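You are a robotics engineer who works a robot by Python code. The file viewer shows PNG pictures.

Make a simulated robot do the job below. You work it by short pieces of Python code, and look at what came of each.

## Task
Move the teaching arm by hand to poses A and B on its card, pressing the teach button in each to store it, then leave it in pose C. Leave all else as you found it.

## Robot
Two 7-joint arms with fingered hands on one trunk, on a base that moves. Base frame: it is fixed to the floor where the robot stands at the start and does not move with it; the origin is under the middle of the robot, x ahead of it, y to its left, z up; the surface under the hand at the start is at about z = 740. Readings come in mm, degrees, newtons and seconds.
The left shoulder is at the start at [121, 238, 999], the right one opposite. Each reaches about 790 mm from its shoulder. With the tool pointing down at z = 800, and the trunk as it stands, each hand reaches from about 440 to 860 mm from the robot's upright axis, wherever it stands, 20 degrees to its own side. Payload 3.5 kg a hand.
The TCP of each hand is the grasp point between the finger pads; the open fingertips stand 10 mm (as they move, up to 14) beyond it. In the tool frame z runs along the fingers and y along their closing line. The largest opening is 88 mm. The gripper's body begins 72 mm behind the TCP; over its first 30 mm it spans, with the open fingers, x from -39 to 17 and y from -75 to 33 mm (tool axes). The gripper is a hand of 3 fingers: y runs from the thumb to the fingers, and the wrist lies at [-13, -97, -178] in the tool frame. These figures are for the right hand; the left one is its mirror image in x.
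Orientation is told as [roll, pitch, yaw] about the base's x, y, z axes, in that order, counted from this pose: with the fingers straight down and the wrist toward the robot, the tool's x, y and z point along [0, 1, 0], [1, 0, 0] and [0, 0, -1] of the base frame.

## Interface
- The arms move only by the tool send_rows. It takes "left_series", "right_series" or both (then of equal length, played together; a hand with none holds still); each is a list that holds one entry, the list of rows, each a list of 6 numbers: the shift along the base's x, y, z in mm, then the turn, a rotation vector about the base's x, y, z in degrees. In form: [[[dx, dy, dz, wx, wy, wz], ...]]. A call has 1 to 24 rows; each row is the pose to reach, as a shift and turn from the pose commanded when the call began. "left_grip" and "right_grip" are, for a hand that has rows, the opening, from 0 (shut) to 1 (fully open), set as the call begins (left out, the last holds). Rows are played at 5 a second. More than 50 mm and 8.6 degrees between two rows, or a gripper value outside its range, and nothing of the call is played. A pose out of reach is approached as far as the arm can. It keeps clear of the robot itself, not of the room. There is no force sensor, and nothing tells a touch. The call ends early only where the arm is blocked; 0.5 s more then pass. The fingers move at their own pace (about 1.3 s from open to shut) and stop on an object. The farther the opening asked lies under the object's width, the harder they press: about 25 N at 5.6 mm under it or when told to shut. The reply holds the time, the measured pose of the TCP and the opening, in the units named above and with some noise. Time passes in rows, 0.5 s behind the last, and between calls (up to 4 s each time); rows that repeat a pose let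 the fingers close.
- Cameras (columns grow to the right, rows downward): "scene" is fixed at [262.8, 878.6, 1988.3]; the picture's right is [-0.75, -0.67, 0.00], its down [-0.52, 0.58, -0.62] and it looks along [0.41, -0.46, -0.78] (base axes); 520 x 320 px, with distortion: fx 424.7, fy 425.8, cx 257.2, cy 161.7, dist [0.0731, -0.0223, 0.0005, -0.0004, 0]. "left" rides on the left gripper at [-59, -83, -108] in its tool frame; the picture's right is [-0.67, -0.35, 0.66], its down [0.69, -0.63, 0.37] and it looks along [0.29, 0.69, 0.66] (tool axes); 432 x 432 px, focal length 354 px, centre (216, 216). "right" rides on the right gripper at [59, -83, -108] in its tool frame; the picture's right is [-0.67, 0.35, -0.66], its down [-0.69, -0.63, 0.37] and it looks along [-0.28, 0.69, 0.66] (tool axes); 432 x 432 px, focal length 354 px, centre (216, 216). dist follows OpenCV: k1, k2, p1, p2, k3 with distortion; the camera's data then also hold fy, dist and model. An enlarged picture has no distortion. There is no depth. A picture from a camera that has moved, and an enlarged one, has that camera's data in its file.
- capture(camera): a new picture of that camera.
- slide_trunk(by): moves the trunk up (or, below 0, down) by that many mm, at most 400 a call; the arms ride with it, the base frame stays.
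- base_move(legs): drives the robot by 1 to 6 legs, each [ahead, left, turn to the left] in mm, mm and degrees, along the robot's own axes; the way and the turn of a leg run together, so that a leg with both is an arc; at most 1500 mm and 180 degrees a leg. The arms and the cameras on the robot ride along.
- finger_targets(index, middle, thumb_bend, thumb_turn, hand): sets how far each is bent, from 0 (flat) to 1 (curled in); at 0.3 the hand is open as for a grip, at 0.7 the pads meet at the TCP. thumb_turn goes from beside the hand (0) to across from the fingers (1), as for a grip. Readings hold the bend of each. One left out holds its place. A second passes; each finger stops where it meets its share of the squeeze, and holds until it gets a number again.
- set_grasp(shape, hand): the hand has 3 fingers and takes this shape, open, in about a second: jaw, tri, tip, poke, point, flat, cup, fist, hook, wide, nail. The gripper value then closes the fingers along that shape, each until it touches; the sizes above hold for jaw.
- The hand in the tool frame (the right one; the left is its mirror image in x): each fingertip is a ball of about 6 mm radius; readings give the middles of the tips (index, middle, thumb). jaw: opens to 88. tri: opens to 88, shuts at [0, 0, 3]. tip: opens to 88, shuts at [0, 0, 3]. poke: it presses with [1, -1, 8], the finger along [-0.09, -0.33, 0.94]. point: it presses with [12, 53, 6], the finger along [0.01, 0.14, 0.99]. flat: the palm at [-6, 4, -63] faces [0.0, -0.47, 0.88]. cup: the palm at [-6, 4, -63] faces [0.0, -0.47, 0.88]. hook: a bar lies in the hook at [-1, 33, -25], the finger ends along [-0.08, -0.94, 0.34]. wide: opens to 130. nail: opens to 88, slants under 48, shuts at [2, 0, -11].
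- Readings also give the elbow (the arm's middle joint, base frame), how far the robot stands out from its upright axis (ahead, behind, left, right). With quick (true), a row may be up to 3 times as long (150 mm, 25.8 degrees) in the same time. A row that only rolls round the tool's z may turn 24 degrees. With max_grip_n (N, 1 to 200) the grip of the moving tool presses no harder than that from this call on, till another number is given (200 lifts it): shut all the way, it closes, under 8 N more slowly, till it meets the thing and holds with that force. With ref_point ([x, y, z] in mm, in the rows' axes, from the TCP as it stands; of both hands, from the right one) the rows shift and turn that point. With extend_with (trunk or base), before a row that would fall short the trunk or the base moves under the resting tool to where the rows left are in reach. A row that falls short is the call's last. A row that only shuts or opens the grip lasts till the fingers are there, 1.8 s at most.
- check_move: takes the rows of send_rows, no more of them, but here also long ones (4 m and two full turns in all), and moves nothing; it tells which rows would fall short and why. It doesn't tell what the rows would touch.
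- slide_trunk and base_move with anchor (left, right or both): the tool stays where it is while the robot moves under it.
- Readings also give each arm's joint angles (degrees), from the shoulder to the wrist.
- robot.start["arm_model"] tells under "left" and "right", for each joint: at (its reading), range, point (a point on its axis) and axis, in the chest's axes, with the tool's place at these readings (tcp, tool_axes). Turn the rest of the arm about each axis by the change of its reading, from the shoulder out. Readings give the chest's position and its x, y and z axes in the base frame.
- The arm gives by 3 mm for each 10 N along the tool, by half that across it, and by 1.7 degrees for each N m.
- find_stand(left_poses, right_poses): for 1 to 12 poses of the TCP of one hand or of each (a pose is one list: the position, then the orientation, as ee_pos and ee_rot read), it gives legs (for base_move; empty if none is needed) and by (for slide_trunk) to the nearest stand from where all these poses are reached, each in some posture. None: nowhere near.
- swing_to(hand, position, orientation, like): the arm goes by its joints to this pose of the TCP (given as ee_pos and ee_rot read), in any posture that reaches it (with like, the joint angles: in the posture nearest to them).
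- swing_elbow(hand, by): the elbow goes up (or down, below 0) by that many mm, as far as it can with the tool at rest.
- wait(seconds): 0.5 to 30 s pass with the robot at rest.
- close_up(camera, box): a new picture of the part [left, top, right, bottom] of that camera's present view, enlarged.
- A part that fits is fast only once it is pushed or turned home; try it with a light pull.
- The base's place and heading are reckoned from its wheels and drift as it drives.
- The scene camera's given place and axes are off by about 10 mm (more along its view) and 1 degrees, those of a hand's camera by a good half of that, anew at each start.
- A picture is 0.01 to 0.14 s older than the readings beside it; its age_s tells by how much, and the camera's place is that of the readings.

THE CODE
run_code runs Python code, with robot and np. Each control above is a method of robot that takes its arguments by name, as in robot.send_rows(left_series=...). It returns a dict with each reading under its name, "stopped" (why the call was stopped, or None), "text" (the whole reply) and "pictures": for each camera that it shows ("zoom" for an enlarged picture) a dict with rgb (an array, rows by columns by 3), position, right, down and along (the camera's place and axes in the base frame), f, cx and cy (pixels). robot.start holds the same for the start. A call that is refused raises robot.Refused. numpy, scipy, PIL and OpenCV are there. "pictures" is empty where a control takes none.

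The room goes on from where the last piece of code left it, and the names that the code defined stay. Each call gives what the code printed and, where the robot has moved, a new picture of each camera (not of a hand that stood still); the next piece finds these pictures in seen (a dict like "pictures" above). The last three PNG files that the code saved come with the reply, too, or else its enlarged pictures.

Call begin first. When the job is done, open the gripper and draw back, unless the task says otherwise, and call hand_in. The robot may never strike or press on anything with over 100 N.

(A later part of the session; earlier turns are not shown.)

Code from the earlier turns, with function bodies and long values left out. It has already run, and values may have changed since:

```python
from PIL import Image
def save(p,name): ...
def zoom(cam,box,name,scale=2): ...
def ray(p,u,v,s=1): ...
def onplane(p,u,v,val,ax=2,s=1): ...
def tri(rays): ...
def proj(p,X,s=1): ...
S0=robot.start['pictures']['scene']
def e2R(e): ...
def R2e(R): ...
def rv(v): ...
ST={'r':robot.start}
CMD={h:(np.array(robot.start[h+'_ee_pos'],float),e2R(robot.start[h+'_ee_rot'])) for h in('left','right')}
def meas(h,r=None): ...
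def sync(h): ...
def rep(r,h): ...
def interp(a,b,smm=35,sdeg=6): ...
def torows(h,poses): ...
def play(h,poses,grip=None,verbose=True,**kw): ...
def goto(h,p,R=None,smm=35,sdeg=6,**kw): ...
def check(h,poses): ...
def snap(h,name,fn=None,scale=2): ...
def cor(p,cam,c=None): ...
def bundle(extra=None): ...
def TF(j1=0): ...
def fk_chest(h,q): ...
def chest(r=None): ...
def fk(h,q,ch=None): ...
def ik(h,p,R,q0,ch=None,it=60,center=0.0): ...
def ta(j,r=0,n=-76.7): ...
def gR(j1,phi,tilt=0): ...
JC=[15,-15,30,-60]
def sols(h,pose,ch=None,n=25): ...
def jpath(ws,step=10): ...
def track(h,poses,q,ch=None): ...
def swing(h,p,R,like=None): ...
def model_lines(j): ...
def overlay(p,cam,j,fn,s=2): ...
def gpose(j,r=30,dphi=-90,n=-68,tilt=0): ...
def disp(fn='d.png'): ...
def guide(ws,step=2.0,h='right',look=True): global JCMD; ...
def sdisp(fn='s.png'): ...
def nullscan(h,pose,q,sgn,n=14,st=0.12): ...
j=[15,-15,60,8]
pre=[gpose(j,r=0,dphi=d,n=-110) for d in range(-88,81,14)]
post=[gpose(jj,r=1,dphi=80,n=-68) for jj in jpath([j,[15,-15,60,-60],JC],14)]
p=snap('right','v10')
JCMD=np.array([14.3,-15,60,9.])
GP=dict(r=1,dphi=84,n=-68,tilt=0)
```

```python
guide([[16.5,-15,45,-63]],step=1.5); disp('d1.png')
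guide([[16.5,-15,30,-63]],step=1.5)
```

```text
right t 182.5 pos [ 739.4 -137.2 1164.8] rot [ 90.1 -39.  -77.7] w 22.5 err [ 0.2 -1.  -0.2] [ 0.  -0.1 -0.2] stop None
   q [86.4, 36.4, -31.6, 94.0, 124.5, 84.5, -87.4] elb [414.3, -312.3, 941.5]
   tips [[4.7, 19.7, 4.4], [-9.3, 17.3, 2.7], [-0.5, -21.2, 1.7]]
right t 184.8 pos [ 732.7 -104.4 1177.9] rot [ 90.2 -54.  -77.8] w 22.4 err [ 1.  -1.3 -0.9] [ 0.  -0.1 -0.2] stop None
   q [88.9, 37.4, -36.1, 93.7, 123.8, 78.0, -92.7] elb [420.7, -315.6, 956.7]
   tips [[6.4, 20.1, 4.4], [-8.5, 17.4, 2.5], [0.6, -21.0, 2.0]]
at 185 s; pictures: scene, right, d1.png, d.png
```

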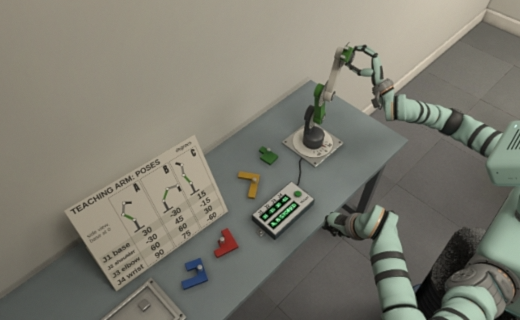

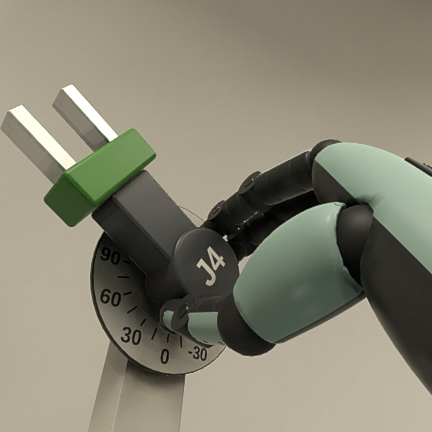

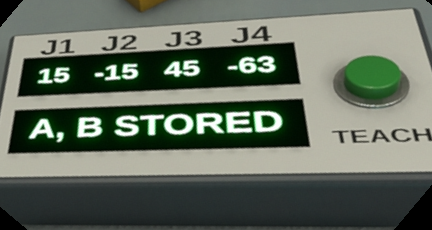

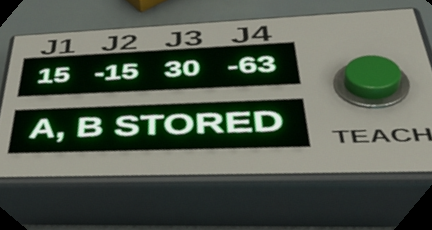

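```python
guide([[16.0,-15,30.3,-60]],step=1.0)
```

```text
right t 185.9 pos [ 731.2 -103.  1178.6] rot [ 89.9 -50.8 -77.7] w 22.4 err [-0.6  0.2 -0.1] [-0.1  0.   0.1] stop None
   q [89.1, 36.1, -35.3, 93.5, 123.4, 80.5, -92.9] elb [418.7, -306.0, 954.6]
   tips [[6.9, 20.0, 4.0], [-8.5, 17.4, 2.5], [0.4, -21.1, 1.7]]
at 186 s; pictures: scene, right, d.png
```

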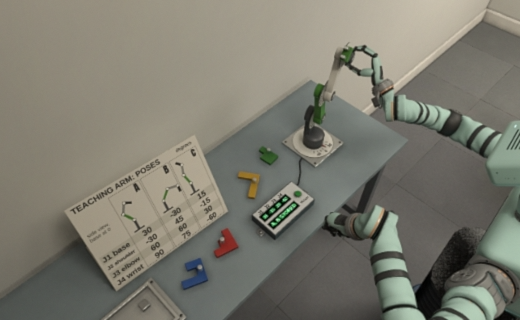

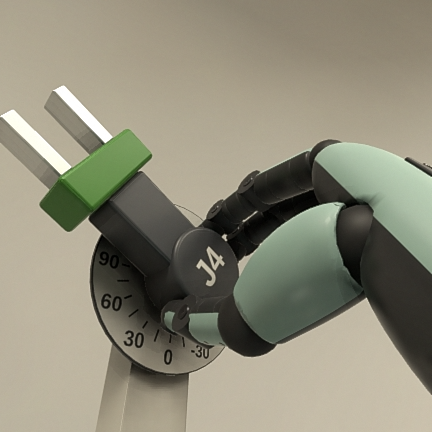

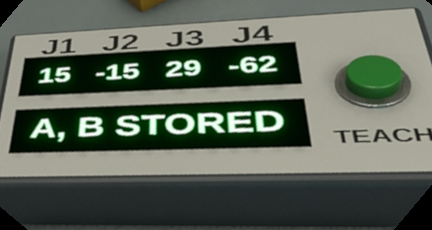

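```python
guide([[15.6,-15,31.3,-58.5]],step=0.8)
```

```text
right t 187.1 pos [ 732.9 -105.4 1177.1] rot [ 90.  -48.5 -78.4] w 22.1 err [ 0.7 -0.3 -1. ] [-0.3 -0.1 -0.1] stop None
   q [89.2, 35.1, -34.8, 93.1, 122.4, 82.4, -92.6] elb [420.3, -300.4, 947.5]
   tips [[4.4, 20.5, 3.1], [-8.8, 16.3, 2.8], [4.0, -21.5, 2.8]]
at 187 s; pictures: scene, d.png
```

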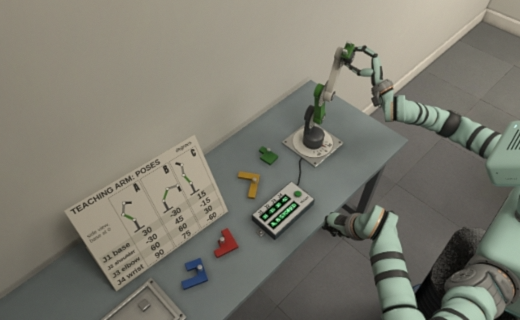

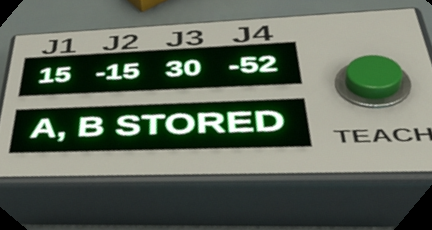

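```python
play('right',[CMD['right']]*2,grip=0.72); disp()
```

```text
right t 188.7 pos [ 731.8 -106.  1177.4] rot [ 90.1 -48.5 -78.5] w 64.0 err [-0.4 -0.9 -0.7] [-0.3 -0.1 -0.1] stop None
   q [89.2, 35.2, -34.8, 93.0, 122.5, 82.3, -92.5] elb [418.4, -302.9, 951.4]
at 189 s; pictures: scene, right, d.png
```

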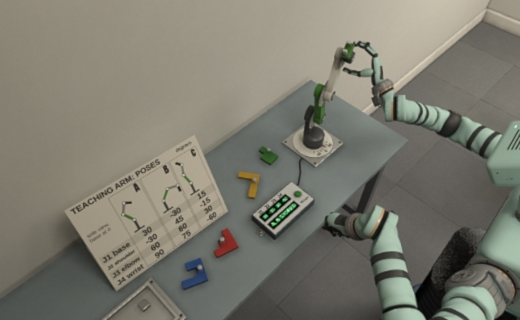

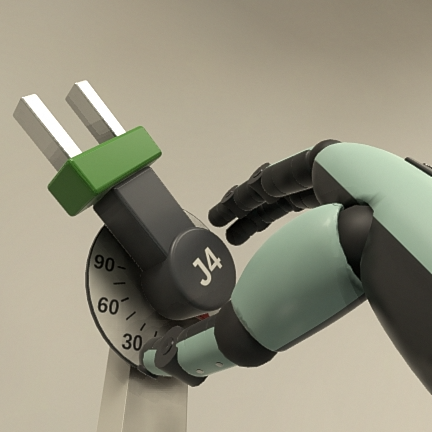

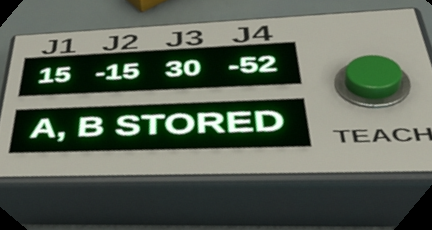

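```python
JCMD=np.array([15,-15,30,-52.]); GP=dict(r=33,dphi=90,n=-68,tilt=0)
goto('right',*gpose(JCMD,**GP),smm=8,sdeg=3)
play('right',[CMD['right']]*2,grip=0.0); print(ST['r']['right_fingertips']); disp('d1.png')
guide([[15,-15,30,-59.5]],step=1.2)
```

```text
right t 190.2 pos [ 729.6  -82.8 1204.2] rot [ 90.1 -37.  -78.5] w 64.0 err [ 1.7 -0.3 -0.3] [ 0.  -0.1  0.5] stop None
   q [95.0, 28.0, -32.1, 88.3, 120.3, 92.0, -93.9] elb [432.2, -259.3, 972.3]
right t 193.0 pos [ 729.9  -82.7 1204.2] rot [ 90.  -37.1 -78.7] w 16.3 err [ 2.  -0.2 -0.3] [-0.1 -0.   0.2] stop None
   q [95.0, 28.0, -32.2, 88.1, 120.2, 91.9, -93.8] elb [429.9, -258.1, 966.2]
[[6.9, 13.8, 3.9], [-8.7, 14.5, 2.9], [0.3, -16.3, 1.6]]
right t 194.9 pos [ 728.2  -79.5 1200.7] rot [ 89.9 -44.4 -78.9] w 16.3 err [ 1.  -0.2 -1. ] [ 0.1  0.1 -0.1] stop None
   q [94.3, 30.5, -35.0, 89.4, 121.0, 88.2, -95.0] elb [427.3, -271.9, 973.0]
   tips [[6.9, 13.8, 3.9], [-10.1, 14.7, 3.3], [1.6, -16.4, 2.4]]
at 195 s; pictures: scene, right, d1.png, d.png
```

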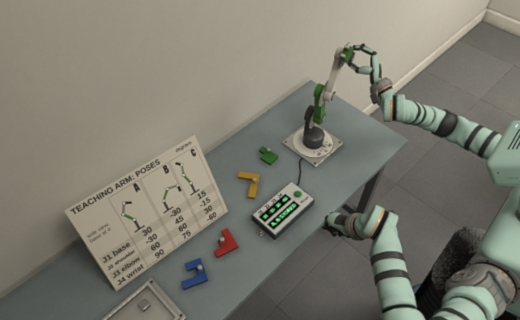

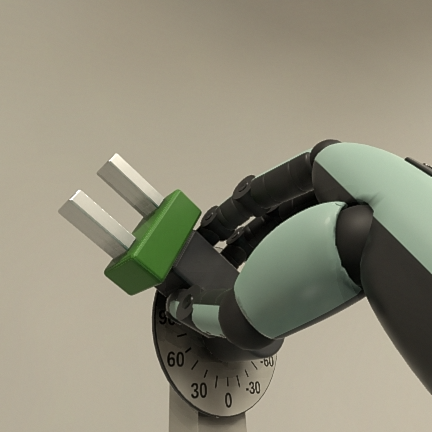

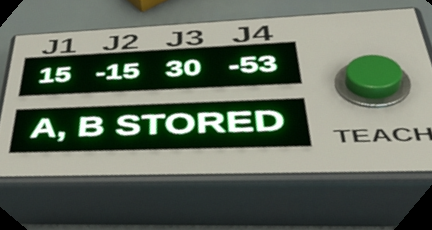

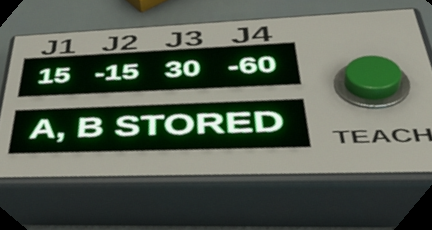

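```python
play('right',[CMD['right']]*2,grip=0.72); disp('d1.png')
p_,R_=CMD['right']; goto('right',p_-R_[:,2]*50,R_,smm=10)
print(check('right',[(p_-R_[:,2]*160+[0,-50,-40],R_)]))
disp()
```

```text
right t 196.6 pos [ 727.8  -79.8 1203. ] rot [ 89.9 -44.5 -78.8] w 64.6 err [ 0.6 -0.5  1.3] [-0.   0.1  0. ] stop None
   q [94.3, 30.5, -35.0, 89.4, 121.0, 88.1, -95.0] elb [428.2, -271.4, 971.9]
right t 198.1 pos [ 678.2  -88.  1201.6] rot [ 89.9 -44.5 -78.8] w 64.7 err [ 0.   0.9 -0.1] [-0.   0.1  0. ] stop None
   q [90.8, 32.7, -33.3, 102.6, 118.3, 97.8, -104.7] elb [424.0, -288.0, 960.4]
every row is in reach
right fingertips at the last pose, as now bent (base frame): [[579.0, -182.0, 1191.0], [580.0, -193.0, 1181.0], [568.0, -132.0, 1135.0]]
at 198 s; pictures: scene, right, d1.png, d.png
```

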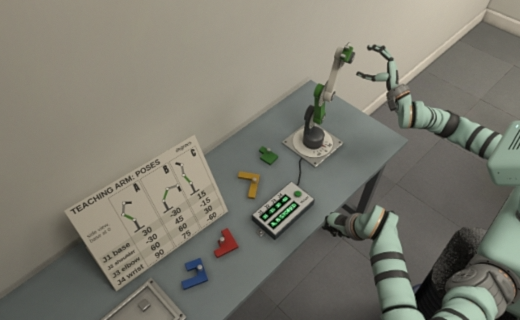

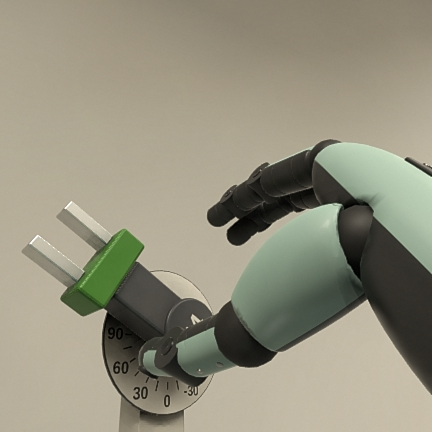

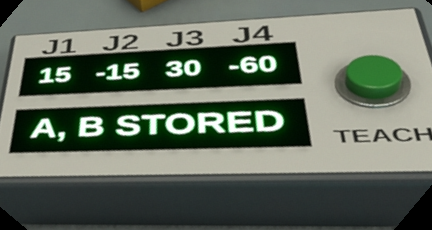

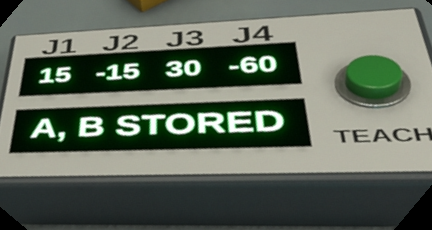

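```python
goto('right',p_-R_[:,2]*160+[0,-50,-40],R_,smm=25,grip=1.0)
r=robot.set_grasp(shape='jaw',hand='left'); print(r['left_grip_width'])
r=robot.wait(seconds=10); ST['r']=r; print(r['left_grip_width'],r['right_grip_width'])
disp('d1.png')
z=zoom('scene',[55,125,335,300],'z1.png')
s=robot.capture(camera='scene')['pictures']['scene']
Image.fromarray(np.vstack([S0['rgb'],s['rgb']])).save('cmp.png')
```

```text
right t 199.9 pos [ 569.3 -159.6 1162.1] rot [ 89.9 -44.5 -78.8] w 87.0 err [-0.9  0.5  0.4] [-0.   0.1  0. ] stop None
   q [76.1, 43.3, -26.7, 134.2, 113.0, 115.0, -120.4] elb [386.5, -363.2, 911.7]
80.8
80.9 87.0
at 213 s; pictures: scene, right, left, d1.png, z1.png, cmp.png
```

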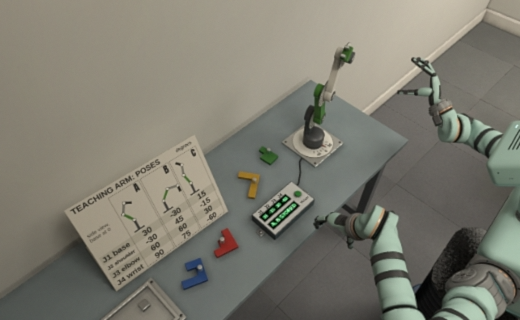

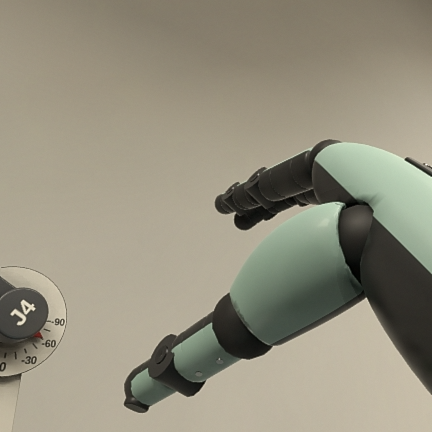

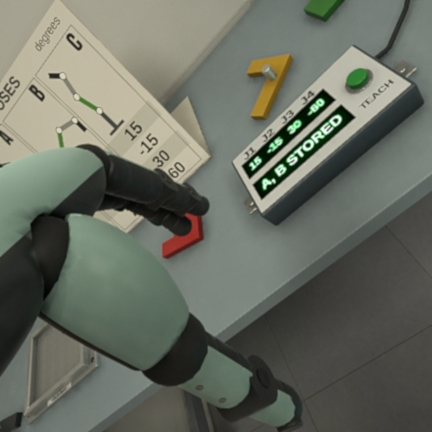

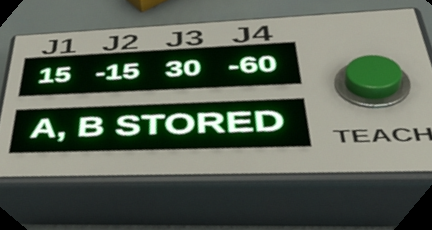

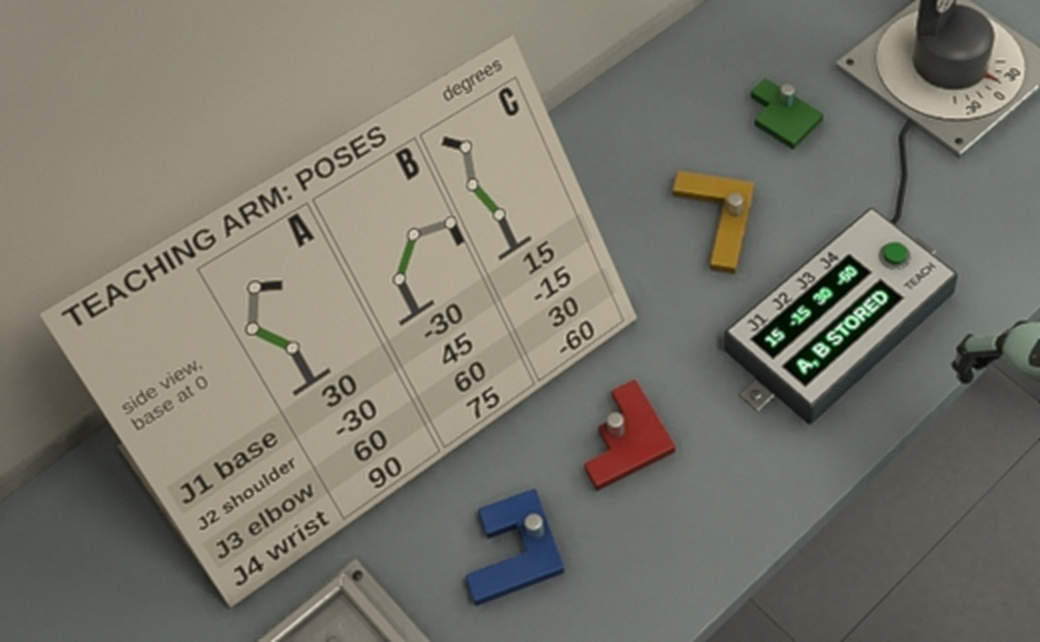

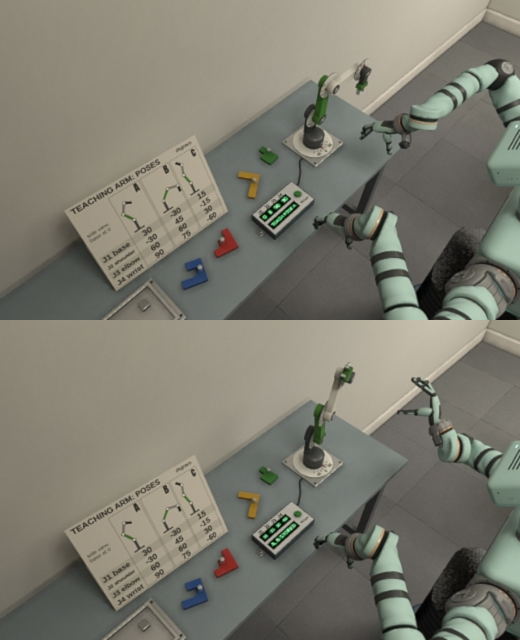

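Request:
hand_in()

```text
Handed in.
```

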